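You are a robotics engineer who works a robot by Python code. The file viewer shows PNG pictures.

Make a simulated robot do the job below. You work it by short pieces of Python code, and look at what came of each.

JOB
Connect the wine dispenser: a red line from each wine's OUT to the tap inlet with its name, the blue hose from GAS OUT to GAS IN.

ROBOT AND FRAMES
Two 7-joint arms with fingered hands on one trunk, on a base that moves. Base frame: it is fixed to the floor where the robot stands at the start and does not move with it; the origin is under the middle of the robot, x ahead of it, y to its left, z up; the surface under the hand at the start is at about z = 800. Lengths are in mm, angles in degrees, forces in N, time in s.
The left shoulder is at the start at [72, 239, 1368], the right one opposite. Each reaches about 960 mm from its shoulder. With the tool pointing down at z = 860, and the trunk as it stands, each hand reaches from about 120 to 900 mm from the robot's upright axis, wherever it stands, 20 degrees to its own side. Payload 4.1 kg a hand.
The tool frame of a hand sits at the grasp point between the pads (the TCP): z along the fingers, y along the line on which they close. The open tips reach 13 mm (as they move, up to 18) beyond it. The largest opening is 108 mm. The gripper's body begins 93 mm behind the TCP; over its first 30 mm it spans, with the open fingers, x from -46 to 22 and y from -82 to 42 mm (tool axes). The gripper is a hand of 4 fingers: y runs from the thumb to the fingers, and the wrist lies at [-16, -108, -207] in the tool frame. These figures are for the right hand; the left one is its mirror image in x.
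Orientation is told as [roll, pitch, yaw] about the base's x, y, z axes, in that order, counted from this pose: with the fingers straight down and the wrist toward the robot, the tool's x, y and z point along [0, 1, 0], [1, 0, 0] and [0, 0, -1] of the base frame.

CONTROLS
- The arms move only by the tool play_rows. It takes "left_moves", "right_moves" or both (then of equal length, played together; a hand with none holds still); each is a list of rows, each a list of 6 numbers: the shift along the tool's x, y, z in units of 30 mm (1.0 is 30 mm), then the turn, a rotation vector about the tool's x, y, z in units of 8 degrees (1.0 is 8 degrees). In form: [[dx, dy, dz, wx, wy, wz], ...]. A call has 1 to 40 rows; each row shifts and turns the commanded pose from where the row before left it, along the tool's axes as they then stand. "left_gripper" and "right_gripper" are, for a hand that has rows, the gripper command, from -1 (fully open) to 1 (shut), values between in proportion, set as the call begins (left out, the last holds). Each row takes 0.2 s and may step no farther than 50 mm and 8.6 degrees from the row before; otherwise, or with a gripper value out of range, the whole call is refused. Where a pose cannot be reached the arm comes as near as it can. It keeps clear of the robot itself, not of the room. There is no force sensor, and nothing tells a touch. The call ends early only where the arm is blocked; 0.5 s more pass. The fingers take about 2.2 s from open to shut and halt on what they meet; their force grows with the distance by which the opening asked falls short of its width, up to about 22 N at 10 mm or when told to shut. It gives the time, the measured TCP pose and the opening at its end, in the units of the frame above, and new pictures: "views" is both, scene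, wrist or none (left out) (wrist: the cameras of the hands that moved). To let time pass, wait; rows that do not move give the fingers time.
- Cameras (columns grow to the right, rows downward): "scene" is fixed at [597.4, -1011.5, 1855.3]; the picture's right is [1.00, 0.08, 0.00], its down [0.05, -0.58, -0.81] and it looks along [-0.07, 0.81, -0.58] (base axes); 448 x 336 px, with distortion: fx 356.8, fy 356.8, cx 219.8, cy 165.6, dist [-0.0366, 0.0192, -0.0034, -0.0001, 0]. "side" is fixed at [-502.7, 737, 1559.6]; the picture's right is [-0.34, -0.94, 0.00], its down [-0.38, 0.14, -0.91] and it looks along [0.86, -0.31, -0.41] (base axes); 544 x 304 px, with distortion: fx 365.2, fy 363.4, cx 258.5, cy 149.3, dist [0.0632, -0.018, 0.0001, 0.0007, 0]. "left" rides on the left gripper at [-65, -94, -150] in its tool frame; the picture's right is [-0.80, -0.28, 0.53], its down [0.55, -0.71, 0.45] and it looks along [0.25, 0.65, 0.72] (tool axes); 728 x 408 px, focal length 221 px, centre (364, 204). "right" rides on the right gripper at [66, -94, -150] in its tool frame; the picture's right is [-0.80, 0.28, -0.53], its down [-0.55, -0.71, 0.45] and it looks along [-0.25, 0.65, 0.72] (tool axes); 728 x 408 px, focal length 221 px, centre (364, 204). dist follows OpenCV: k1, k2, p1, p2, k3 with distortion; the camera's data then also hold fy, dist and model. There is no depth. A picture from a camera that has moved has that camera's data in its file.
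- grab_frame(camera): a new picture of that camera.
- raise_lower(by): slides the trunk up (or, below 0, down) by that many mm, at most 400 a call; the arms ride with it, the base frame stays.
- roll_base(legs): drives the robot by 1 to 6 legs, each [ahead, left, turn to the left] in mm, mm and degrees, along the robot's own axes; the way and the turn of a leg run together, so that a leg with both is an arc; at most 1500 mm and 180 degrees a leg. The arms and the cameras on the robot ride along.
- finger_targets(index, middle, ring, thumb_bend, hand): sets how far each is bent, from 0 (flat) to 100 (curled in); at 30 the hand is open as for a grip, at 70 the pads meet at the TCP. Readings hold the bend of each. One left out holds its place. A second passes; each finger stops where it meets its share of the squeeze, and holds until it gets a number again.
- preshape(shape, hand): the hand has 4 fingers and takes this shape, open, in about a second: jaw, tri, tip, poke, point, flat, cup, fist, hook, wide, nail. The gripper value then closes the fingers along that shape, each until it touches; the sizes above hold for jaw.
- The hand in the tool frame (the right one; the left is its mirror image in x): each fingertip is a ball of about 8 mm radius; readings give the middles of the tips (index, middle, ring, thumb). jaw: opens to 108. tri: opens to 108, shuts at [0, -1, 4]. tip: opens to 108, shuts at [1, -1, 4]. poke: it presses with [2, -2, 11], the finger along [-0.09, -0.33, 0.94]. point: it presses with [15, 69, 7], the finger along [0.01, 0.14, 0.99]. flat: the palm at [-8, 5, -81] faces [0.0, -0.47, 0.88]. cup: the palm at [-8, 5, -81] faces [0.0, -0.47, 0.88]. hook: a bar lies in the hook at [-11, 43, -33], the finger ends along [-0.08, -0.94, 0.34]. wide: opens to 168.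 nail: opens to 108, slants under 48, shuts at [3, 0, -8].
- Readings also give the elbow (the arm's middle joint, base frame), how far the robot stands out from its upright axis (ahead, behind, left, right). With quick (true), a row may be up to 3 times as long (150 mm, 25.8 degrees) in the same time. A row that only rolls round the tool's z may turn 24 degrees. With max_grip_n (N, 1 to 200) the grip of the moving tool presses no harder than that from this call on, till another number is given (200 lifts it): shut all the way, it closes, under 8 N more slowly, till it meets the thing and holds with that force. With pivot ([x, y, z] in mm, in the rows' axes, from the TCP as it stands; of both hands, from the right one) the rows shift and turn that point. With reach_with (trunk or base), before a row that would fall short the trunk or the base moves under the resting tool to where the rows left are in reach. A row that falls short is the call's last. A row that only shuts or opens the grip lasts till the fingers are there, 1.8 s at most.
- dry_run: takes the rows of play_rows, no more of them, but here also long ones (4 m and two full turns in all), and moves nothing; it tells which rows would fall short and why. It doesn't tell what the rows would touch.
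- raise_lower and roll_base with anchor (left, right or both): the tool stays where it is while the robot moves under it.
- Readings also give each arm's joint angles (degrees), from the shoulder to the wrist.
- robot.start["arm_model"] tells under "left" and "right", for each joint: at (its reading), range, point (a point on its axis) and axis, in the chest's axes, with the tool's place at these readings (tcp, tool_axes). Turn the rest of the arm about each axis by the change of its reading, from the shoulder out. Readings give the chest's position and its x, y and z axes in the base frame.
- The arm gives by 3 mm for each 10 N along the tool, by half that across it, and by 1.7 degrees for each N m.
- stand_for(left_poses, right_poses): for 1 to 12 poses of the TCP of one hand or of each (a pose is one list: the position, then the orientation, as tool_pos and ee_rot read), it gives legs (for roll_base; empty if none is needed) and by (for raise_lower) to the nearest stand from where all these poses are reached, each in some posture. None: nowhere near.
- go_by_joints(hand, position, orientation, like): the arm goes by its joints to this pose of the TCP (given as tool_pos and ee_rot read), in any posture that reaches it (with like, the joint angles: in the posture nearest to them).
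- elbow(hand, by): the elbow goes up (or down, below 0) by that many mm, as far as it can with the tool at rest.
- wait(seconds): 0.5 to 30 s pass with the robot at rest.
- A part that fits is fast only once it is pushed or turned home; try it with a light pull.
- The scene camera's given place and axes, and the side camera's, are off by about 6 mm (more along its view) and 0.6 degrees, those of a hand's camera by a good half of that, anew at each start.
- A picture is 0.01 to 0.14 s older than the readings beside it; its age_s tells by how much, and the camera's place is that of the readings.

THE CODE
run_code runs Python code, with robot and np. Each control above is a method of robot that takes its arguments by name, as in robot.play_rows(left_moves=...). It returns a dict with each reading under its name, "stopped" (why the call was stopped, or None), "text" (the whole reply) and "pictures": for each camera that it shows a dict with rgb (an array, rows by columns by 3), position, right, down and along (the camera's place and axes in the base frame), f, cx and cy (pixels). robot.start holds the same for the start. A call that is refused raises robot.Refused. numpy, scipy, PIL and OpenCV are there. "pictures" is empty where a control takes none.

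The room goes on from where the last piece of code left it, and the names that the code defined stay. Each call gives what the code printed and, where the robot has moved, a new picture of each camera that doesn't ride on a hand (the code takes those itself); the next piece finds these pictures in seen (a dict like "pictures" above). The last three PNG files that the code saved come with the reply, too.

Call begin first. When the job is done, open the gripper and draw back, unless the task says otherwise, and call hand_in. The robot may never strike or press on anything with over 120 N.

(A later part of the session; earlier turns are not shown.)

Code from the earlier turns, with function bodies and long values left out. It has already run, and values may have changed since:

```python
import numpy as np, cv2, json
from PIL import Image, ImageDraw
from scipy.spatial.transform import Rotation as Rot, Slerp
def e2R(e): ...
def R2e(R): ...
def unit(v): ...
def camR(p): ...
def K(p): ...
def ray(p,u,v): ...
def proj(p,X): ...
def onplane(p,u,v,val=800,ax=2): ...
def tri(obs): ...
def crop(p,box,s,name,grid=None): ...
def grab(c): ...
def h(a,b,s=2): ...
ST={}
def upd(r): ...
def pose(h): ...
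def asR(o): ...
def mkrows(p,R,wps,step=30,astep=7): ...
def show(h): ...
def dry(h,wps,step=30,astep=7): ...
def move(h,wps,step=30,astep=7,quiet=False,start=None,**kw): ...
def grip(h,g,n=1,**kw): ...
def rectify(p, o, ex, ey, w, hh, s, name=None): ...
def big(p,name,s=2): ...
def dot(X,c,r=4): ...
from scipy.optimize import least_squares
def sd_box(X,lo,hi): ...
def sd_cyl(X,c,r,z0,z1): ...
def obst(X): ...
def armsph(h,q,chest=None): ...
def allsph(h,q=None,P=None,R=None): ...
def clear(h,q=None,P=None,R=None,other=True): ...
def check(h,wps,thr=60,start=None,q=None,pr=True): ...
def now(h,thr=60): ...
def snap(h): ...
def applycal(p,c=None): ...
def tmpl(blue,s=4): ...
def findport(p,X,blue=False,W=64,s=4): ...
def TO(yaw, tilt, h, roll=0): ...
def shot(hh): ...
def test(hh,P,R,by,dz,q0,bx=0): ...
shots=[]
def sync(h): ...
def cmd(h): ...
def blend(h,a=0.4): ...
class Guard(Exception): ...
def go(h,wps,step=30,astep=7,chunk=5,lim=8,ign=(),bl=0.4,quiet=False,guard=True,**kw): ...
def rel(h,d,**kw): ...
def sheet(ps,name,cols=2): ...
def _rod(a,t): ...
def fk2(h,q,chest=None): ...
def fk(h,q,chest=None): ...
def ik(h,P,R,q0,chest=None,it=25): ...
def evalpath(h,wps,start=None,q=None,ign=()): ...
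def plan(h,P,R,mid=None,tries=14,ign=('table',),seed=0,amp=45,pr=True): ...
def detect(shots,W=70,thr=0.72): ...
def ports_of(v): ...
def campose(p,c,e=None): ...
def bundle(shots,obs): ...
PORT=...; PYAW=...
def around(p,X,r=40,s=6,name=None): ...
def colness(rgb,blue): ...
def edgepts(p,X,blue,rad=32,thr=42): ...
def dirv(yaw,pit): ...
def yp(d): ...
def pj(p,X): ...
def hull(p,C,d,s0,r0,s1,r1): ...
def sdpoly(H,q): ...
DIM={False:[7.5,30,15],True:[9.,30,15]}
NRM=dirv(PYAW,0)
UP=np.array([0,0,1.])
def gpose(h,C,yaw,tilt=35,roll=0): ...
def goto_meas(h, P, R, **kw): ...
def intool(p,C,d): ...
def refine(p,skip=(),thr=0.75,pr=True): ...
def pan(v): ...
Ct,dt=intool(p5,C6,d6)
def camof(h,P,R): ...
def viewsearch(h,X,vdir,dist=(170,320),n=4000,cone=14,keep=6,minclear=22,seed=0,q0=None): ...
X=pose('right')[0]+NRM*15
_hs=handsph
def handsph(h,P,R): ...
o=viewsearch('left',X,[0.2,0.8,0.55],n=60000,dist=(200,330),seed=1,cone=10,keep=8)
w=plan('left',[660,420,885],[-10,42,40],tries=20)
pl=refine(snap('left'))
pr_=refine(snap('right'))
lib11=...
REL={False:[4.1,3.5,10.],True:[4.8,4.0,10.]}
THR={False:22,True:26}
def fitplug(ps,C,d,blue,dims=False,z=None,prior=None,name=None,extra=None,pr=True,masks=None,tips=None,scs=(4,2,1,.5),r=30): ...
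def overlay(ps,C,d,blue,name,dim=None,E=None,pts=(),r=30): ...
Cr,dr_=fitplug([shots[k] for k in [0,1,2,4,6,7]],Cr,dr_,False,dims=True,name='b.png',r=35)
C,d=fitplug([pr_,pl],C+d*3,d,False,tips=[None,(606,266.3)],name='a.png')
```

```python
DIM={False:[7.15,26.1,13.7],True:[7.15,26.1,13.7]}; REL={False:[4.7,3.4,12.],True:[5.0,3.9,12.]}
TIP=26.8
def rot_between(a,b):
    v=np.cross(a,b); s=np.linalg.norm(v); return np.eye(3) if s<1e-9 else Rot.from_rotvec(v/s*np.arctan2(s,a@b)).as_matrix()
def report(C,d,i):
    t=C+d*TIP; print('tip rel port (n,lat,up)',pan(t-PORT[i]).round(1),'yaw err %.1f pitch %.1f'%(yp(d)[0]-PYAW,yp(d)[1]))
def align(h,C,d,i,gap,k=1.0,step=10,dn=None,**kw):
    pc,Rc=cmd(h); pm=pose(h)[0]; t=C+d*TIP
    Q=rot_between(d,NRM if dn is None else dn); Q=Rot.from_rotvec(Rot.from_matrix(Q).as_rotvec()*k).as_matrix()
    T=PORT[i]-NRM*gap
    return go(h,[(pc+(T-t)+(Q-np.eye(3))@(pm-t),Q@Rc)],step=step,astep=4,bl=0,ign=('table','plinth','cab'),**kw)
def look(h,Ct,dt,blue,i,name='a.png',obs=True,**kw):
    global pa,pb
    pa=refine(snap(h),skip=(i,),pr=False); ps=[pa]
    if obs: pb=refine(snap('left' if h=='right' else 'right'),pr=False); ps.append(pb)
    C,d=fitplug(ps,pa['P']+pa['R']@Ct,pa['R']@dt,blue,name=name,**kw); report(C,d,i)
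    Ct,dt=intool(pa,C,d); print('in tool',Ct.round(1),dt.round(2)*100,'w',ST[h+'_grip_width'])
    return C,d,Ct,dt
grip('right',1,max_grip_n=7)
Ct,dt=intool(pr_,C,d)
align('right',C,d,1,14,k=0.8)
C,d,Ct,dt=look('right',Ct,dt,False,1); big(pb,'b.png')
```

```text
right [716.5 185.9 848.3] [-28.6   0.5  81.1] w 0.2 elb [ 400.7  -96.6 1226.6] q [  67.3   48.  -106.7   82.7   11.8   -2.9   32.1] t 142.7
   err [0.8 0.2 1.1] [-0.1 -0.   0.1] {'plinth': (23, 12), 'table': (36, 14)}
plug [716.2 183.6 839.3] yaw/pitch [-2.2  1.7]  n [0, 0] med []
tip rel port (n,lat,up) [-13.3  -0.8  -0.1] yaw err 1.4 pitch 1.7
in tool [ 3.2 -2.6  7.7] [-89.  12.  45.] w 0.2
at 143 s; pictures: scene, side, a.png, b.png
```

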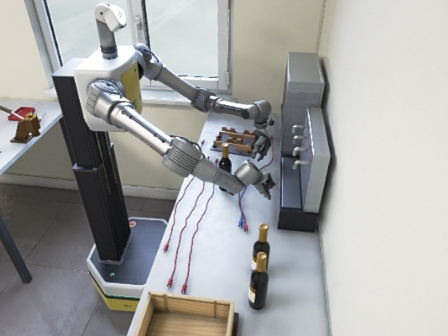

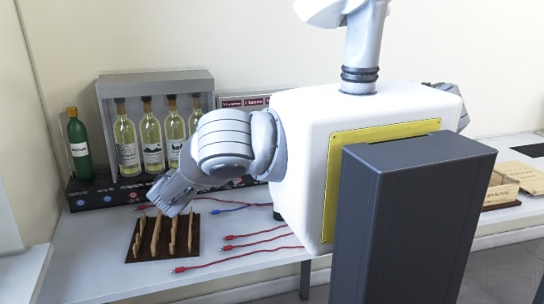

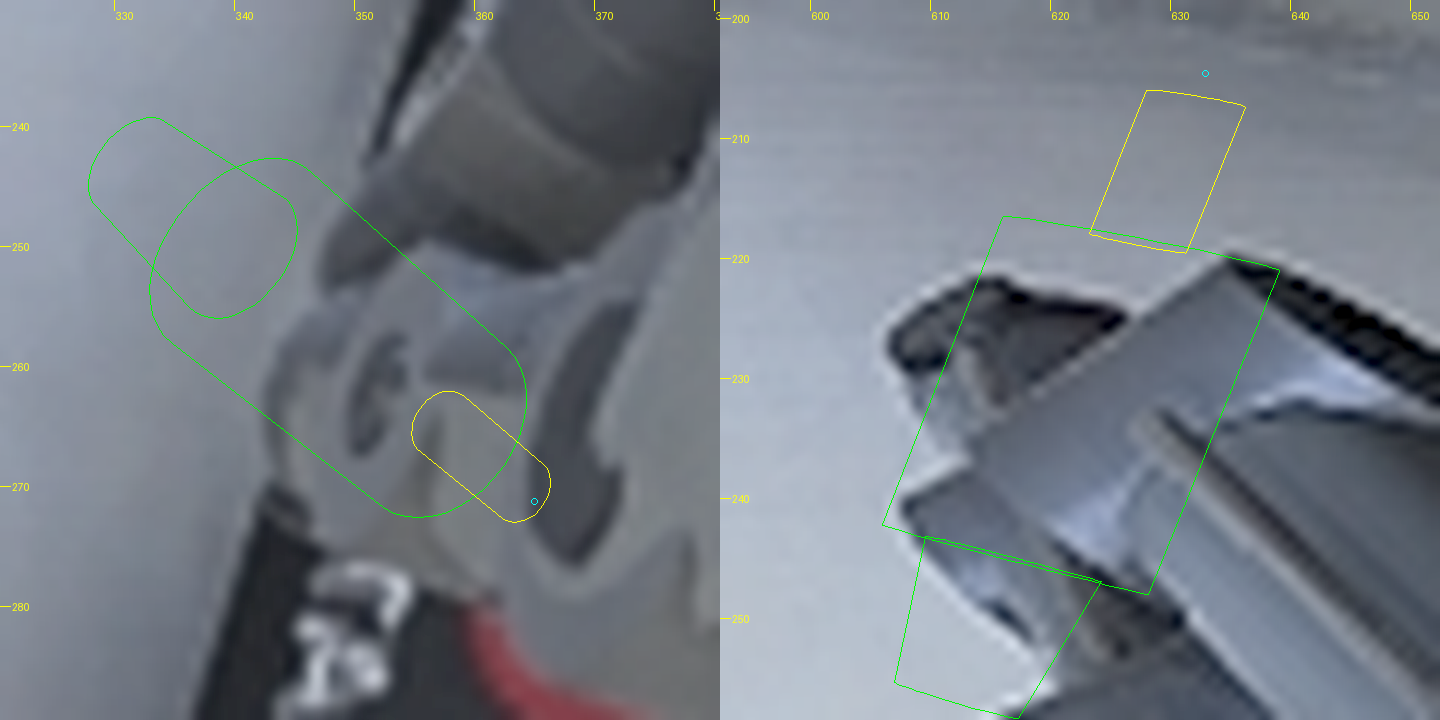

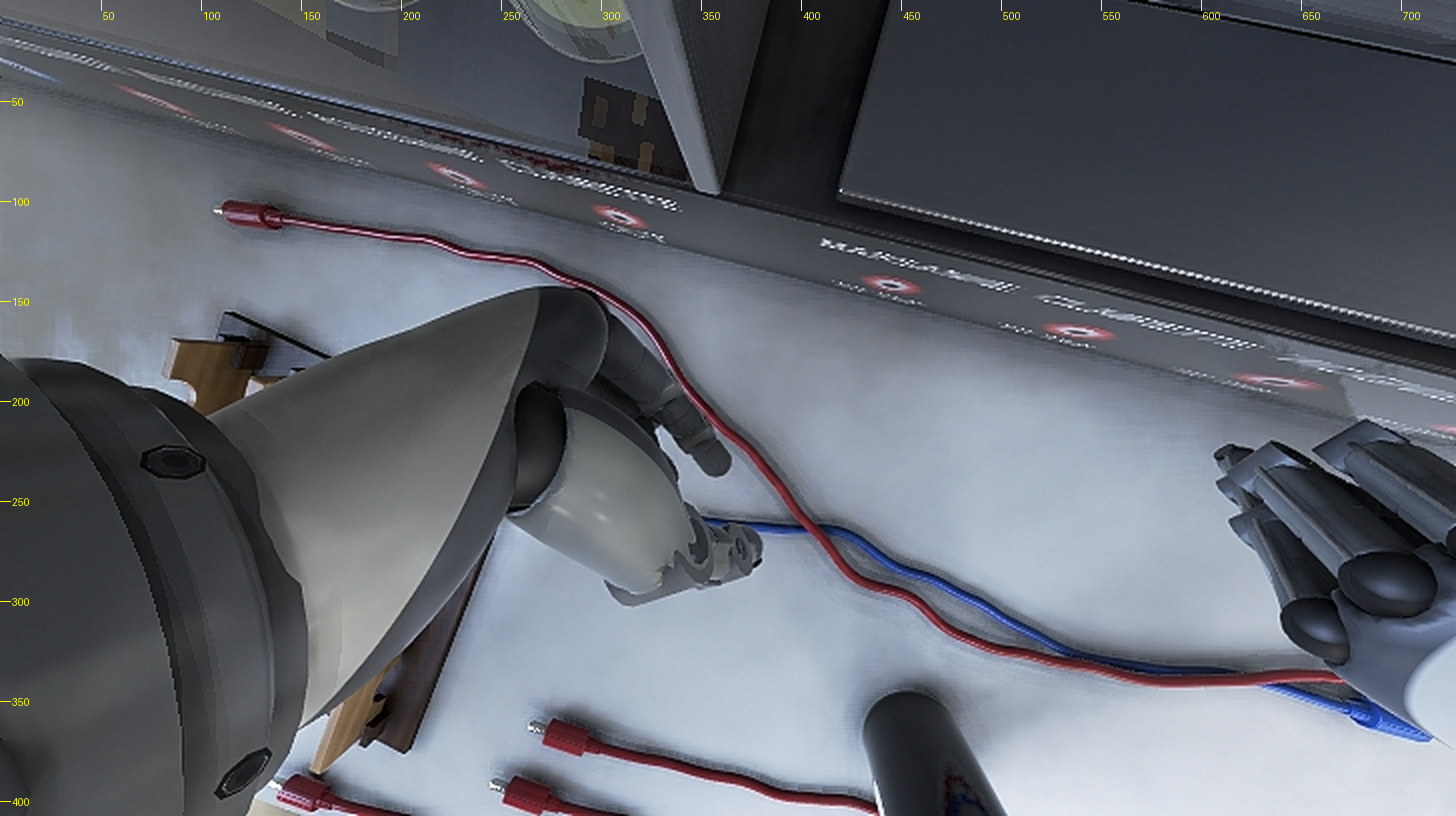

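```python
rel('right',-NRM*30+UP*40)
grip('right',-0.2,max_grip_n=200)
w=plan('right',[660,170,930],[0,0,0],mid=[660,140,930],tries=25); go('right',w)
upd(robot.preshape(shape='nail',hand='right')); ims=[]
for g in [0.45,0.74]:
    r=grip('right',g); print(r['right_grip_width'],r['right_fingertips'])
    pb=snap('left'); P,R=pose('right'); im,(x0,y0,s_)=around(pb,P+R@np.array([0,0,-25]),70,5); dd=ImageDraw.Draw(im)
    ims.append(im)
sheet(ims,'a.png',2); big(pb,'c.png')
pa=snap('right'); big(pa,'b.png')
```

```text
right [685.7 185.5 886.9] [-28.7   0.5  81.1] w 0.2 elb [ 389.2 -118.7 1260.7] q [  70.4   53.7 -107.5   94.2   10.5   -8.5   34. ] t 143.6
   err [-0.  -2.1 -0.3] [-0.1 -0.1  0.1] {}
plan right {'err': np.float64(0.0), 'marg': np.float64(34.0), 'clear': np.float64(37.0), 'ck': ('bot0', 0, 12), 'speed': np.float64(4.0), 'q': array([ 63.,  53., -86., 109.,  30., -63.,  89.]), 'n': np.int64(14), 'endm': np.float64(35.0), 'elb': array([ 379., -127., 1224.])}
right [660.  171.1 931. ] [ 0.4  0.  -0.2] w 67.5 elb [ 377.3 -130.9 1235.6] q [ 63.5  53.6 -87.8 110.   29.5 -62.3  90.9] t 149.0
   err [0.  1.1 1. ] [ 0.4 -0.  -0.2] {}
27.0 [[1.6, 19.1, -7.8], [-9.0, -4.1, -51.7], [-28.4, -7.8, -61.1], [0.2, -21.6, -9.0]]
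13.8 [[2.7, 12.1, -9.5], [-9.1, -4.0, -53.0], [-27.4, -8.4, -61.0], [1.1, -12.9, -10.4]]
at 153 s; pictures: scene, side, a.png, c.png, b.png
```

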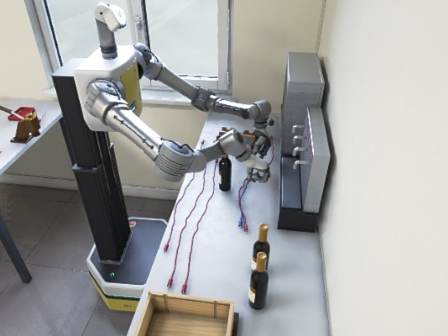

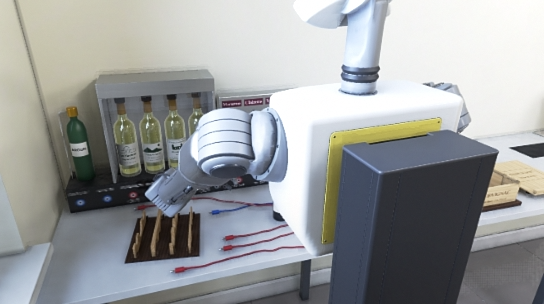

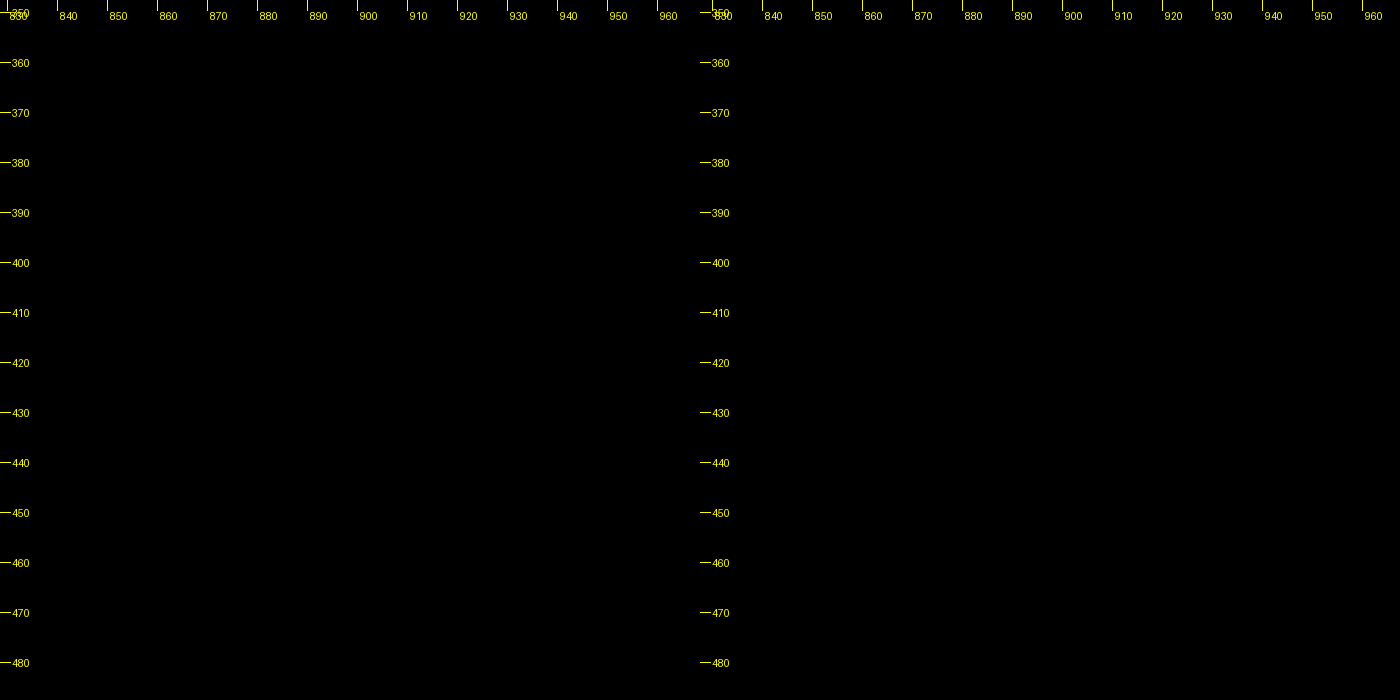

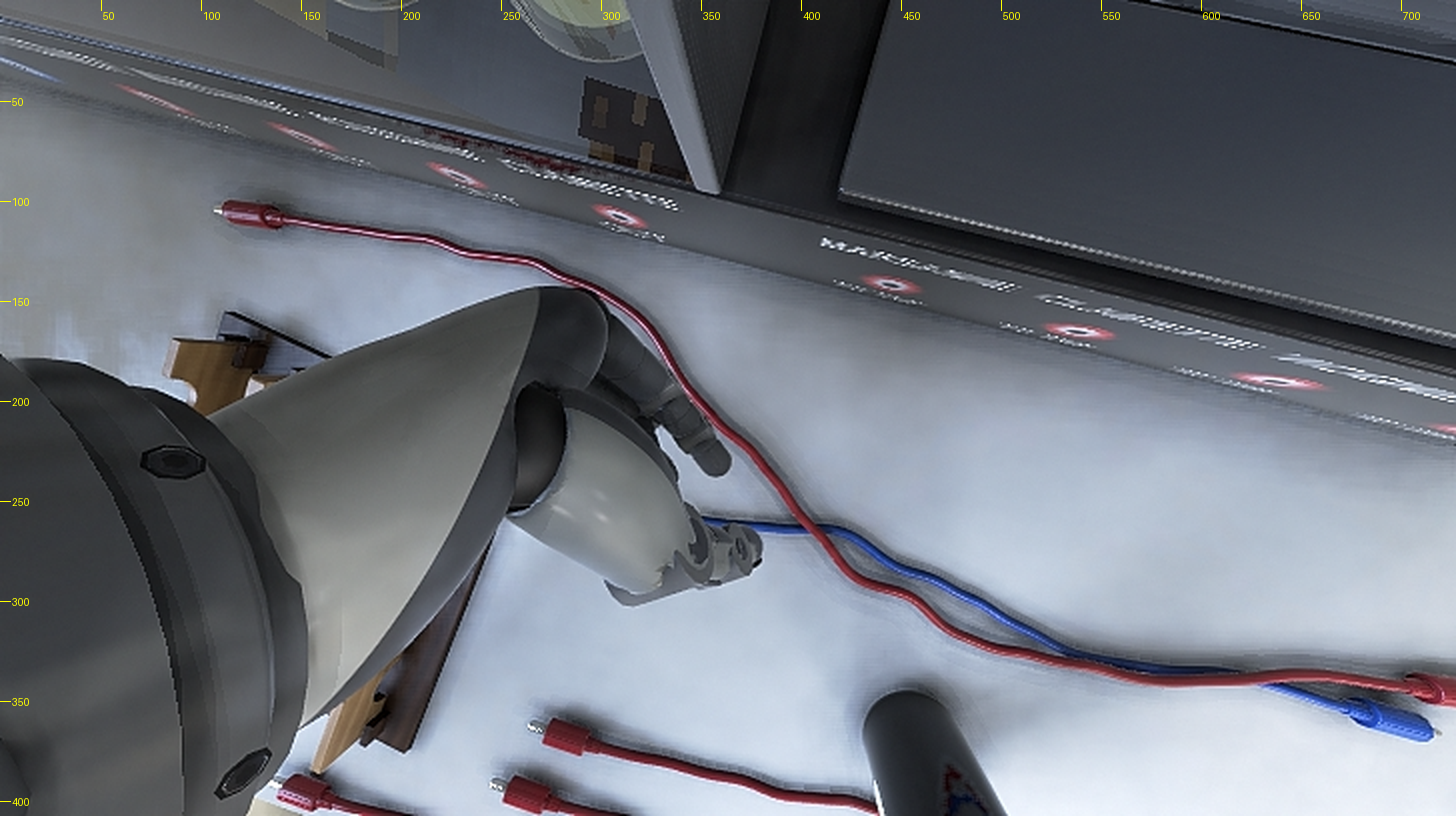

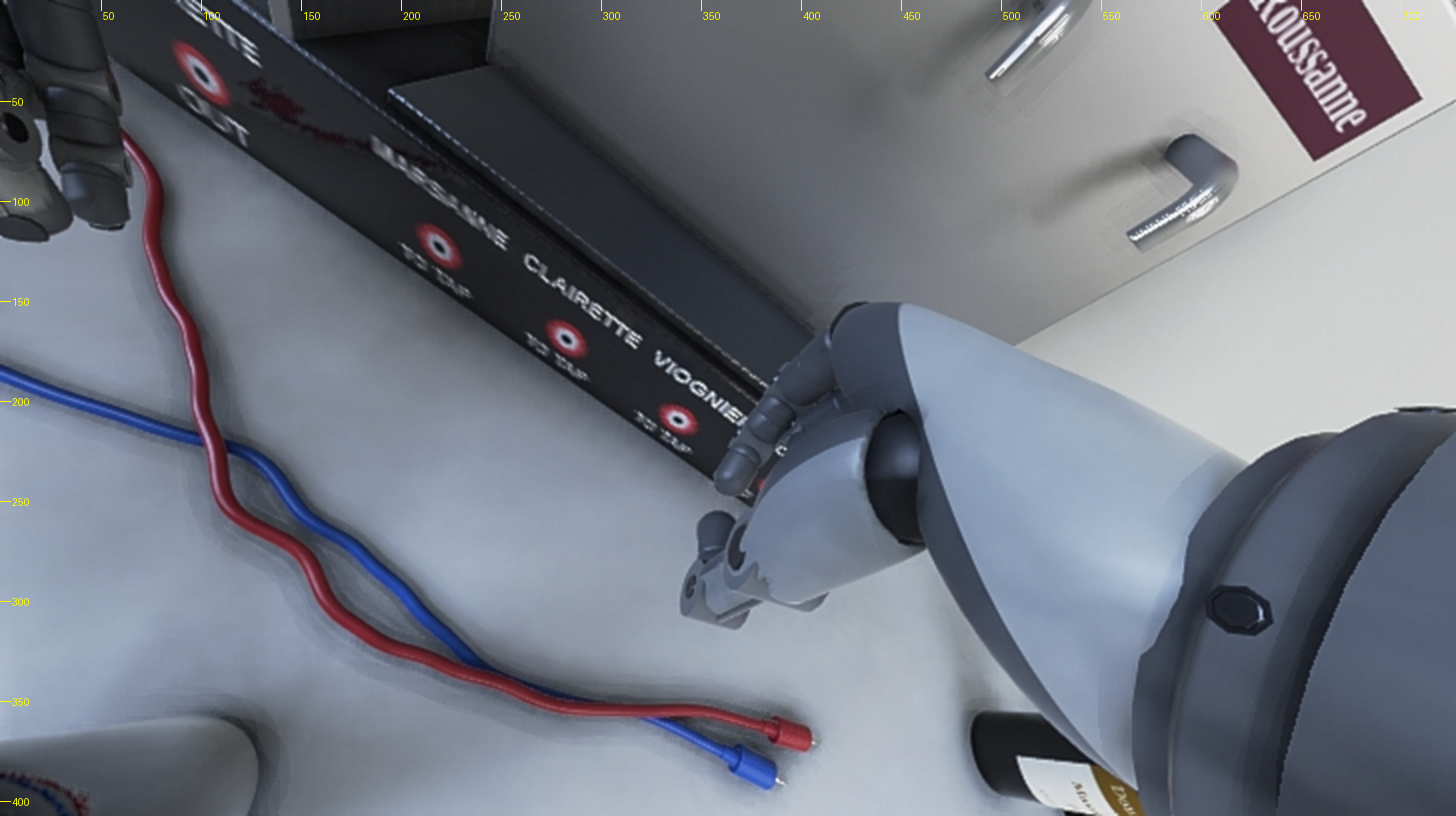

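```python
w=plan('right',[670,230,865],[40,0,0]); go('right',w)
ims=[]
def prof(p,h,name=None,zc=-15):
    P,R=pose(h); o=P+R@np.array([0,-50,zc-45.]); im=rectify(p,o,R[:,1],R[:,2],100,80,7)
    im=Image.fromarray((255*(im/255.)**.7).astype(np.uint8)); dd=ImageDraw.Draw(im)
    for t in ST[h+'_fingertips']:
        u=((t[1]+50)*7,(t[2]-zc+45)*7); dd.ellipse([u[0]-56,u[1]-56,u[0]+56,u[1]+56],outline='lime')
    u=(350,(45-zc)*7); dd.line([(0,u[1]),(700,u[1])],fill='yellow'); dd.line([(350,0),(350,560)],fill='yellow')
    return im
for g in [0.5,0.74]:
    r=grip('right',g); pb=refine(snap('left'),pr=False); ims.append(prof(pb,'right'))
grip('right',0); upd(robot.preshape(shape='tip',hand='right'))
for g in [0.5,0.74]:
    r=grip('right',g); pb=refine(snap('left'),pr=False); ims.append(prof(pb,'right'))
sheet(ims,'a.png',2); big(pb,'b.png')
```

```text
plan right {'err': np.float64(0.0), 'marg': np.float64(41.0), 'clear': np.float64(37.0), 'ck': ('plinth', 10, 5), 'speed': np.float64(7.0), 'q': array([ 43.,  48., -74.,  93.,  21., -20., 100.]), 'n': np.int64(6), 'endm': np.float64(51.0), 'elb': array([ 321., -131., 1118.])}
right [672.1 232.3 866.6] [39.8  0.1  0.2] w 14.6 elb [ 318.4 -126.9 1121.2] q [ 42.7  48.6 -73.6  93.4  21.4 -20.4 100.2] t 155.5
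   err [2.1 2.3 1.6] [-0.2  0.1  0.2] {'plinth': (35, 10)}
at 163 s; pictures: scene, side, a.png, b.png
```

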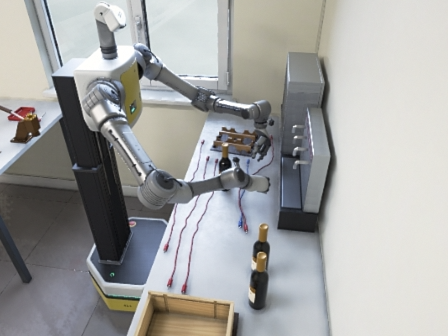

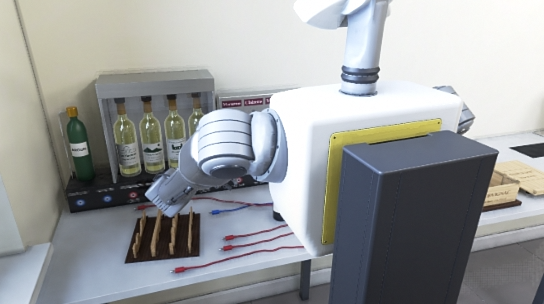

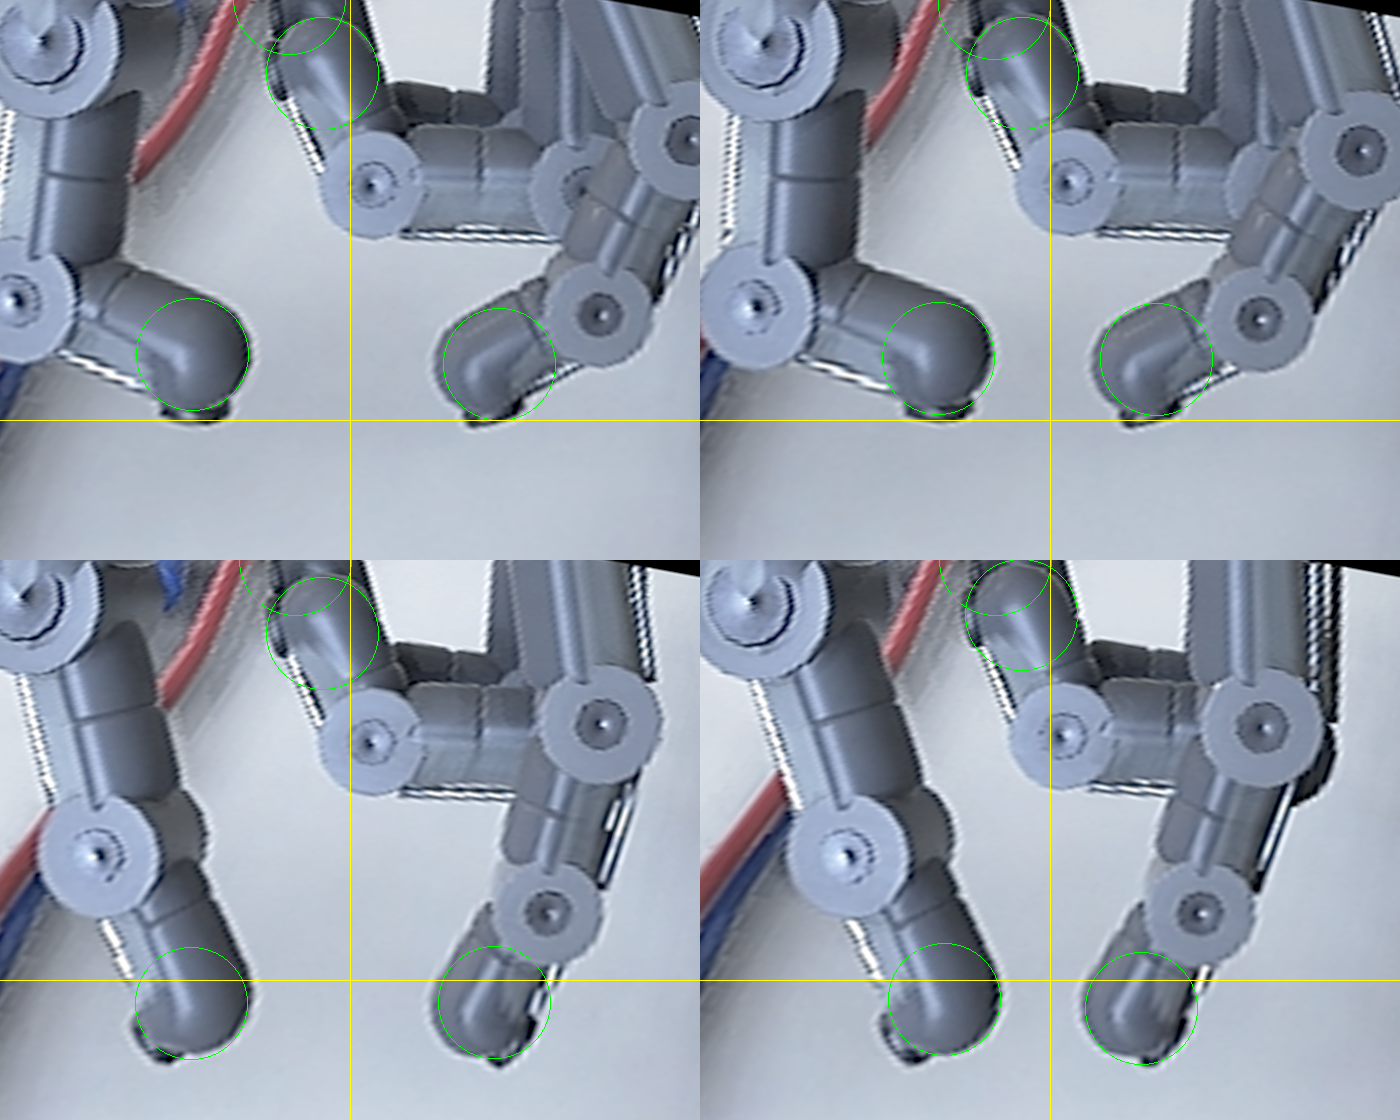

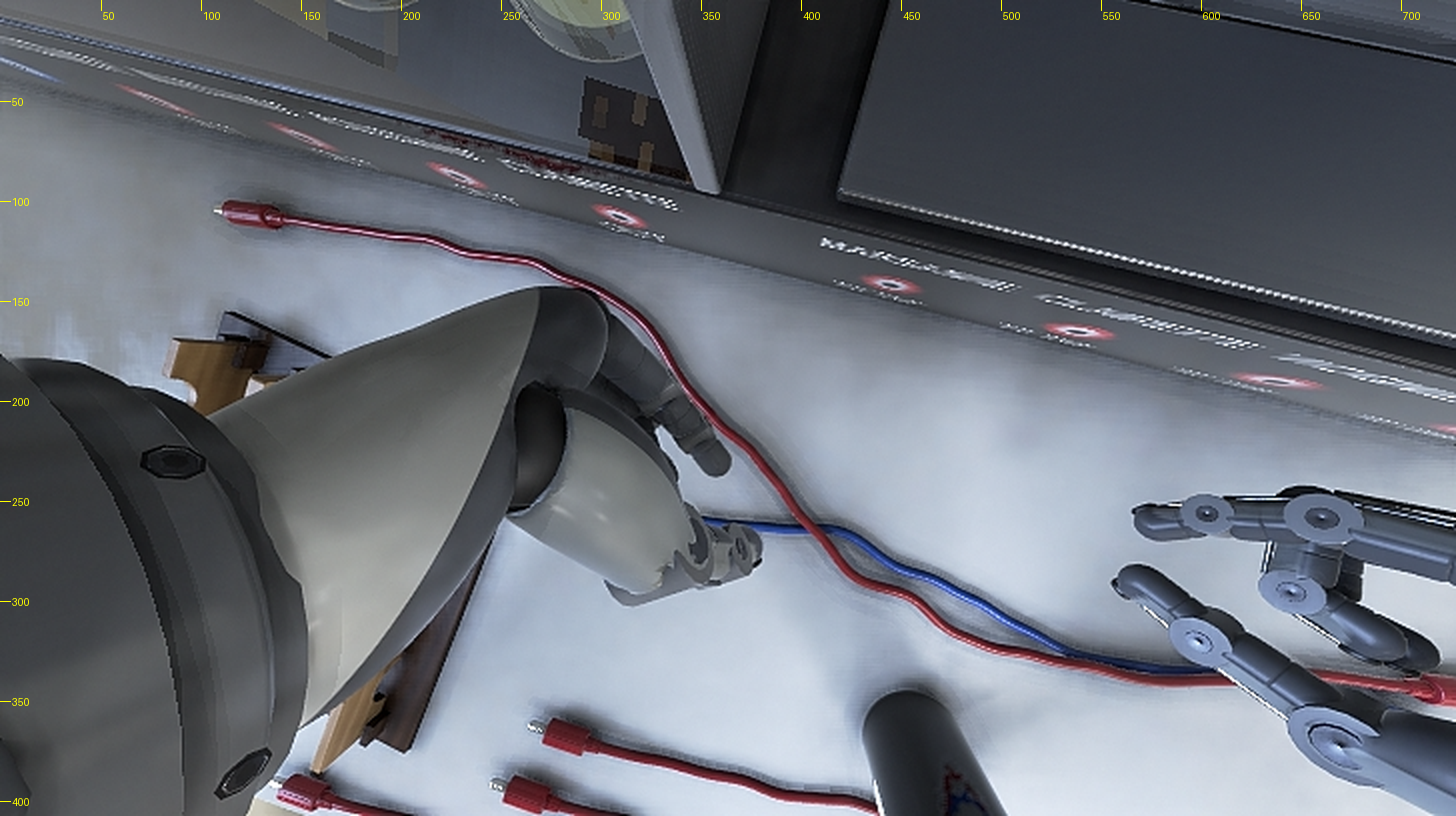

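```python
w=plan('right',[650,-10,880],[-10,-5,0]); go('right',w)
pa=refine(snap('right')); big(pa,'b.png')
def topview(ps,x0,x1,y0,y1,s,name,z=805):
    ims=[]
    for p in ps:
        im=Image.fromarray(rectify(p,[x1,y1,z],[0,-1,0],[-1,0,0],y1-y0,x1-x0,s)); d=ImageDraw.Draw(im)
        for x in range(int(np.ceil(x0/50))*50,x1,50): d.line([(0,(x1-x)*s),(12,(x1-x)*s)],fill='yellow'); d.text((14,(x1-x)*s-5),str(x),fill='yellow')
        for y in range(int(np.ceil(y0/50))*50,y1,50): d.line([((y1-y)*s,0),((y1-y)*s,12)],fill='yellow'); d.text(((y1-y)*s-8,14),str(y),fill='yellow')
        ims.append(im)
    sheet(ims,name,1)
topview([pa],520,720,-80,220,4,'a.png',808)
```

```text
plan right {'err': np.float64(0.0), 'marg': np.float64(39.0), 'clear': np.float64(37.0), 'ck': ('plinth', 10, 0), 'speed': np.float64(3.0), 'q': array([ 53.,  66., -89., 105.,  14., -52.,  87.]), 'n': np.int64(10), 'endm': np.float64(39.0), 'elb': array([ 304., -200., 1226.])}
right [648.3 -10.2 879.8] [-9.9 -5.1 -0.1] w 13.2 elb [ 300.4 -201.3 1230. ] q [ 52.1  66.8 -88.7 105.5  13.6 -51.8  87.2] t 166.4
   err [-1.7 -0.2 -0.2] [ 0.1 -0.1 -0.1] {}
refine right [(0, 0.98), (1, 0.98)] e [-0.3  0.7 -0.   0.   0.   0. ] res 0.1
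at 166 s; pictures: scene, side, b.png, a.png
```

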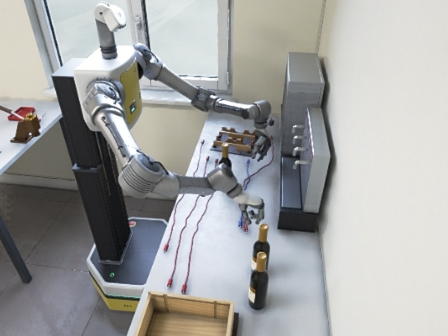

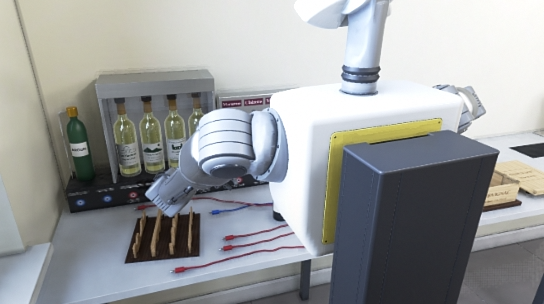

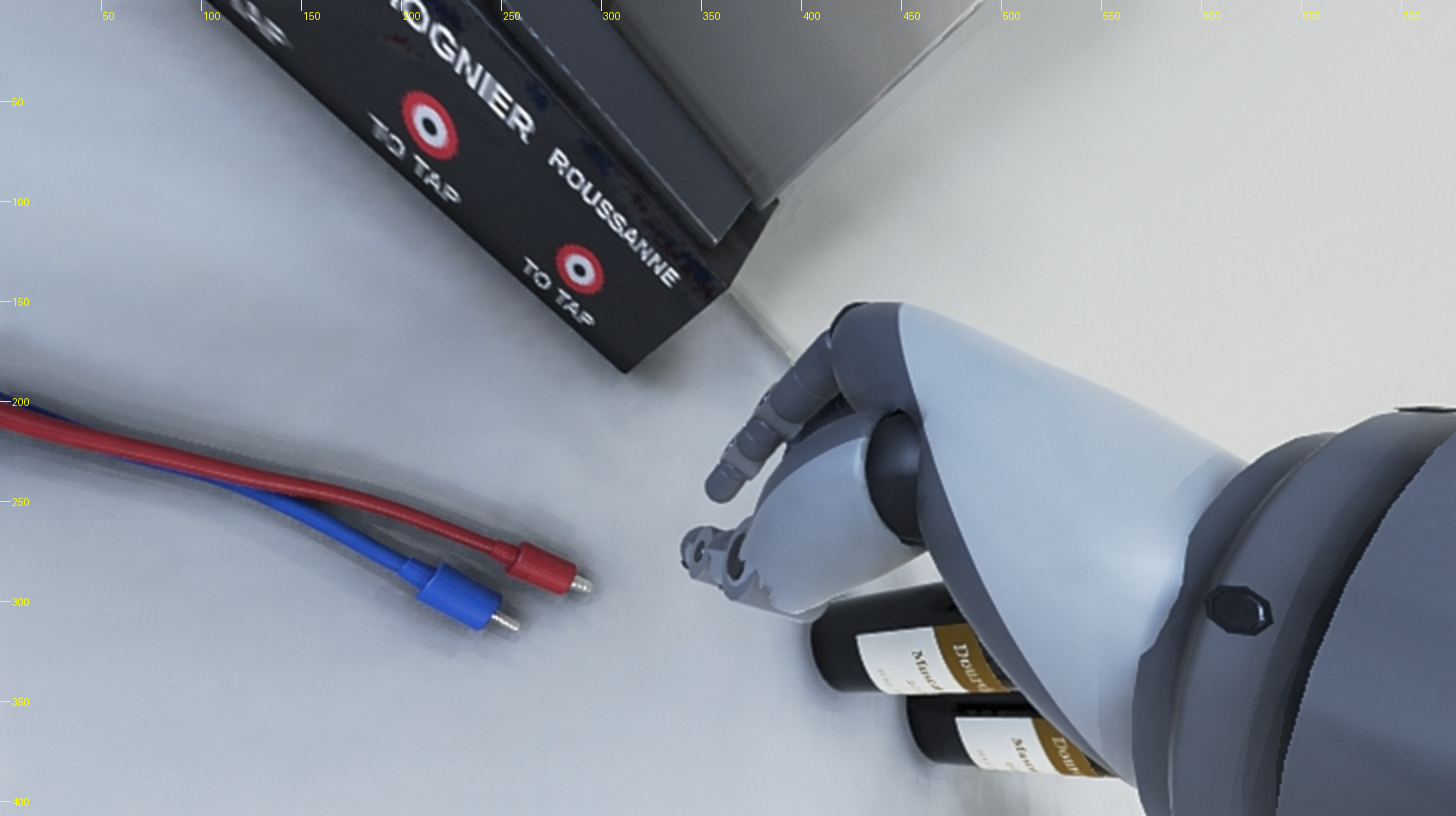

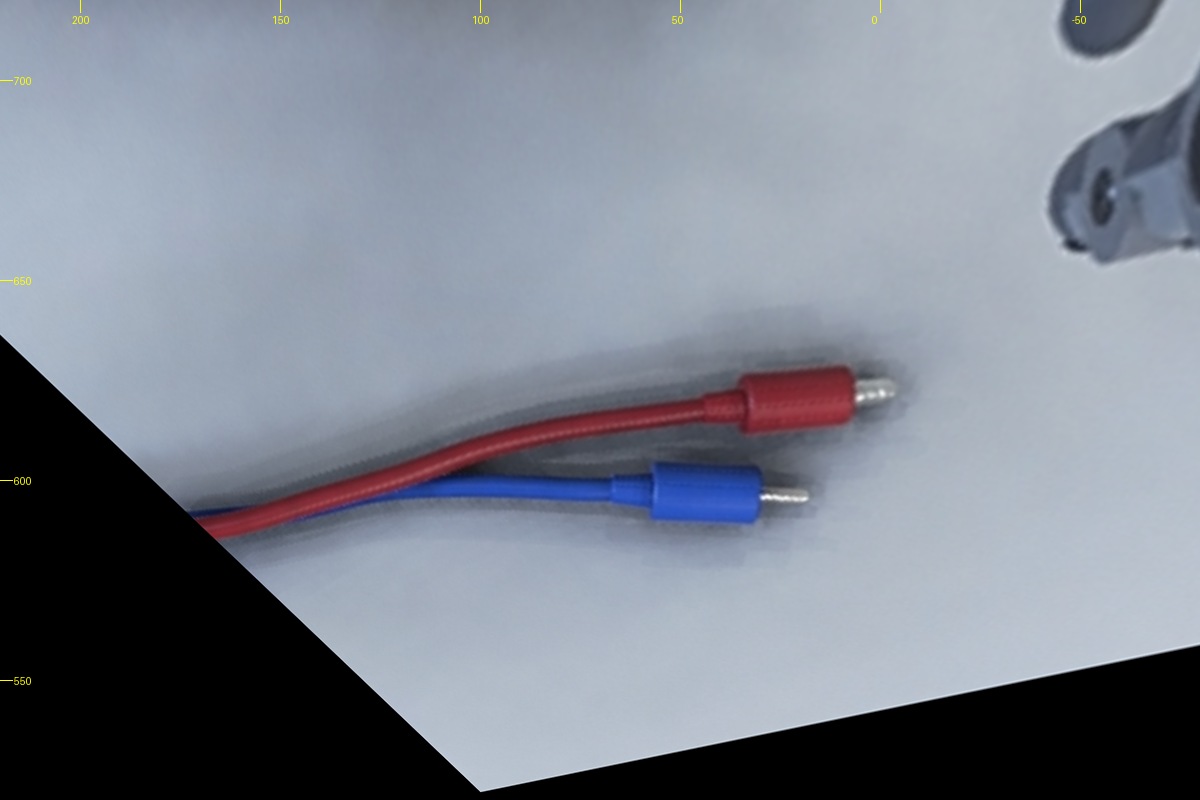

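```python
C,d=fitplug([pa],np.array([620.5,20,808.]),dirv(-87,0),False,z=808)
grip('right',0.55); print(ST['right_grip_width'])
P,R=gpose('right',C+d*11+UP*25,yp(d)[0],tilt=10)
go('right',[(P,R)],step=15,ign=('table',))
pa=snap('right'); C,d=fitplug([pa],C,d,False,z=808)
P,R=gpose('right',C+d*11+UP*2.5,yp(d)[0],tilt=10); goto_meas('right',P,R,step=8,ign=('table',))
r=grip('right',1,n=3,max_grip_n=4); print(r['right_grip_width'])
rel('right',[38,-45,3],step=10,ign=('table',))
grip('right',0.4); rel('right',[0,0,50],step=15,ign=('table',))
pa=refine(snap('right')); topview([pa],520,720,-100,200,4,'a.png',808)
```

```text
plug [619.7  21.3 808.1] yaw/pitch [-84.6  -0. ]  n [153] med [0.22]
23.1
right [619.4  11.5 836.1] [-9.9  0.3  5. ] w 23.2 elb [ 299.2 -191.1 1212.3] q [ 50.5  64.3 -90.9 104.8  15.  -49.6  82.9] t 168.4
   err [-1.8  0.9 -1. ] [ 0.1  0.3 -0.4] {'table': (24, 14)}
plug [620.4  21.  808. ] yaw/pitch [-85.2  -0. ]  n [132] med [0.22]
right [623.7   8.8 814.9] [-9.9 -0.1  5.1] w 23.2 elb [ 302.  -188.7 1197.9] q [ 49.1  62.2 -91.2 101.   12.8 -47.6  84.1] t 169.3
   err [ 0.8 -0.9 -0.2] [0.2 0.1 0. ] {'table': (3, 14)}
8.1
right [661.8 -36.6 817.5] [-9.8 -0.2  5.1] w 6.2 elb [ 306.5 -185.9 1208. ] q [ 51.8  63.  -92.4  92.6  17.7 -38.7  79.9] t 173.2
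   err [ 0.6 -1.  -0.5] [ 0.2 -0.   0. ] {'table': (5, 14)}
right [659.5 -36.  868. ] [-9.9 -0.2  5.1] w 34.0 elb [ 302.8 -197.1 1243.5] q [ 55.7  67.5 -92.1  99.8  22.6 -42.2  77.1] t 175.9
   err [-2.   0.   0.2] [ 0. -0.  0.] {}
refine right [(0, 0.98), (1, 0.97)] e [-0.6 -0.3 -0.   0.1  0.   0. ] res 0.4
at 176 s; pictures: scene, side, a.png
```

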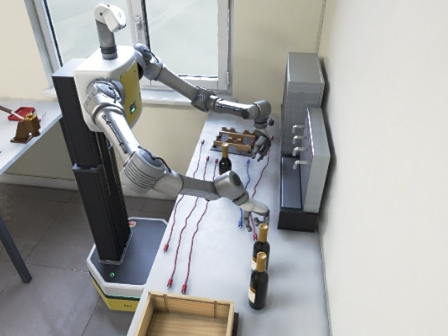

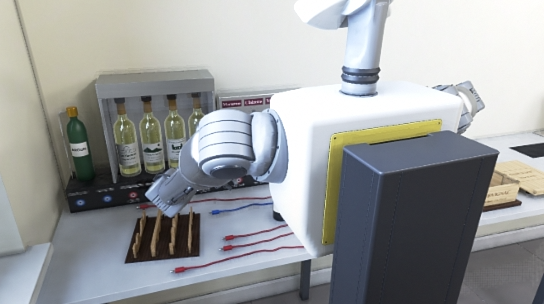

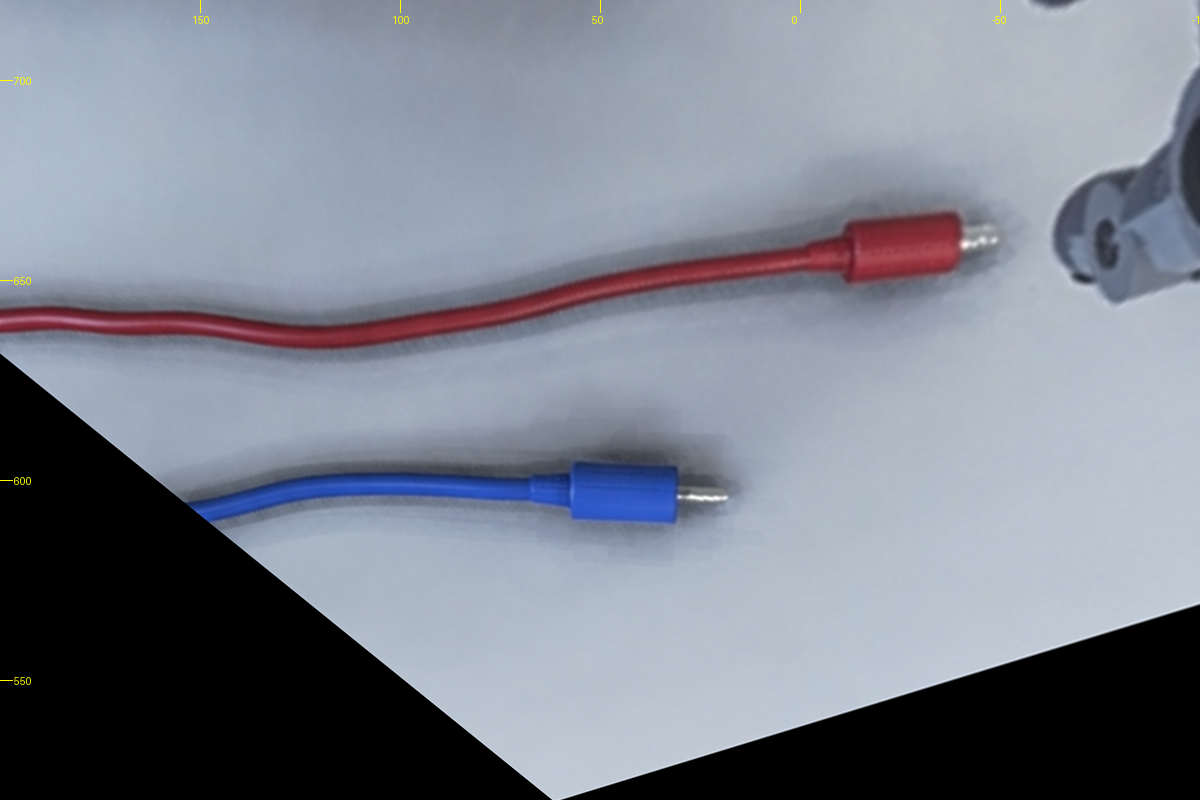

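```python
C,d=fitplug([pa],np.array([658.5,-25,808.]),dirv(-85,0),False,z=808)
upd(robot.preshape(shape='nail',hand='right')); grip('right',0.48,max_grip_n=200); print(ST['right_grip_width'],ST['right_fingertips'])
PINS={'tip':np.array([0.5,-0.5,4.]),'nail':np.array([1.8,-0.5,-9.])}
def gpose(h,C,yaw,tilt=35,roll=0):
    R=TO(yaw,tilt,h,roll); v=PINS[ST[h+'_shape']]*[1 if h=='right' else -1,1,1]; return np.array(C,float)-R@v,R
_clear=clear
def pick(h,C,d,blue=False,tilt=30,back=0.,press=1.0,force=5,z0=808.,name='a.png',roll=0,ign=('table',)):
    yaw=yp(d)[0]
    P,R=gpose(h,C+UP*14-d*back,yaw,tilt,roll); go(h,[(P,R)],step=12,ign=ign,quiet=True)
    p=snap(h); C,d=fitplug([p],C,d,blue,z=z0); yaw=yp(d)[0]
    P,R=gpose(h,C+UP*5-d*back,yaw,tilt,roll); goto_meas(h,P,R,step=8,ign=ign,quiet=True)
    p=snap(h); C,d=fitplug([p],C,d,blue,z=z0,name=name); yaw=yp(d)[0]
    P,R=gpose(h,C+UP*(2.5-press)-d*back,yaw,tilt,roll); e=P-pose(h)[0]; e[:2]*=.7
    rel(h,e,step=4,ign=ign,bl=0)
    p=snap(h); C,d=fitplug([p],C,d,blue,z=z0,name=name); print('in tool',intool(p,C,d))
    if force:
        r=grip(h,1,n=1,max_grip_n=force); r=grip(h,1,n=3); print('w',r[h+'_grip_width'],r[h+'_fingertips'],pose(h)[0])
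    return C,d
P,R=gpose('right',C+UP*35,yp(d)[0],30); go('right',[(P,R)],step=15,ign=('table',))
C,d=pick('right',C,d)
p4=snap('right'); Ct,dt=intool(p4,C,d)
rel('right',[0,0,32],step=8,ign=('table',)); p5=snap('right'); print(ST['right_fingertips'])
sheet([crop(p,(320,220,390,300),10,None,10) for p in (p4,p5)],'b.png')
```

```text
plug [657.8 -25.  808. ] yaw/pitch [-84.  -0.]  n [124] med [0.2]
27.8 [[1.0, 20.9, -9.2], [-10.1, -4.3, -51.0], [-27.0, -8.0, -59.7], [0.9, -22.6, -8.5]]
right [659.7 -30.9 835.3] [-30.    0.    5.9] w 28.5 elb [ 337.2 -162.5 1205.8] q [ 56.5  58.  -97.9  96.8  13.  -61.8  76.2] t 180.1
   err [ 0.7  0.1 -0.8] [ 0.   0.  -0.1] {'table': (34, 15)}
plug [657.8 -26.3 808. ] yaw/pitch [-84.2  -0.2]  n [122] med [0.1]
plug [658.9 -25.4 808. ] yaw/pitch [-84.   -0.1]  n [126] med [0.11]
right [658.8 -31.1 802.4] [-30.    0.1   6. ] w 28.5 elb [ 337.6 -149.5 1184. ] q [ 54.   55.1 -98.5  91.6  10.5 -59.3  78. ] t 182.2
   err [-0.5  0.6 -0.7] [-0.   0.1  0.1] {'table': (1, 15)}
plug [657.3 -25.4 807.9] yaw/pitch [-83.9  -0.3]  n [126] med [0.12]
in tool (array([ 2.3, -0.9, -7.7]), array([-0.9,  0. ,  0.5]))
w 10.7 [[2.0, 14.2, -8.5], [-9.2, -3.6, -61.6], [-27.4, -6.0, -68.2], [0.4, -13.1, -9.2]] [658.6 -31.1 802.6]
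right [658.6 -32.2 835.4] [-30.   0.   6.] w 9.5 elb [ 335.8 -159.5 1206.3] q [ 55.8  57.9 -97.3  96.3  12.6 -61.5  75.9] t 186.0
   err [-0.7 -0.5  0.3] [ 0.  -0.   0.1] {'table': (33, 14)}
[[2.2, 14.1, -7.5], [-9.8, -3.5, -58.5], [-27.3, -6.9, -66.8], [0.4, -13.1, -9.2]]
at 186 s; pictures: scene, side, a.png, b.png
```

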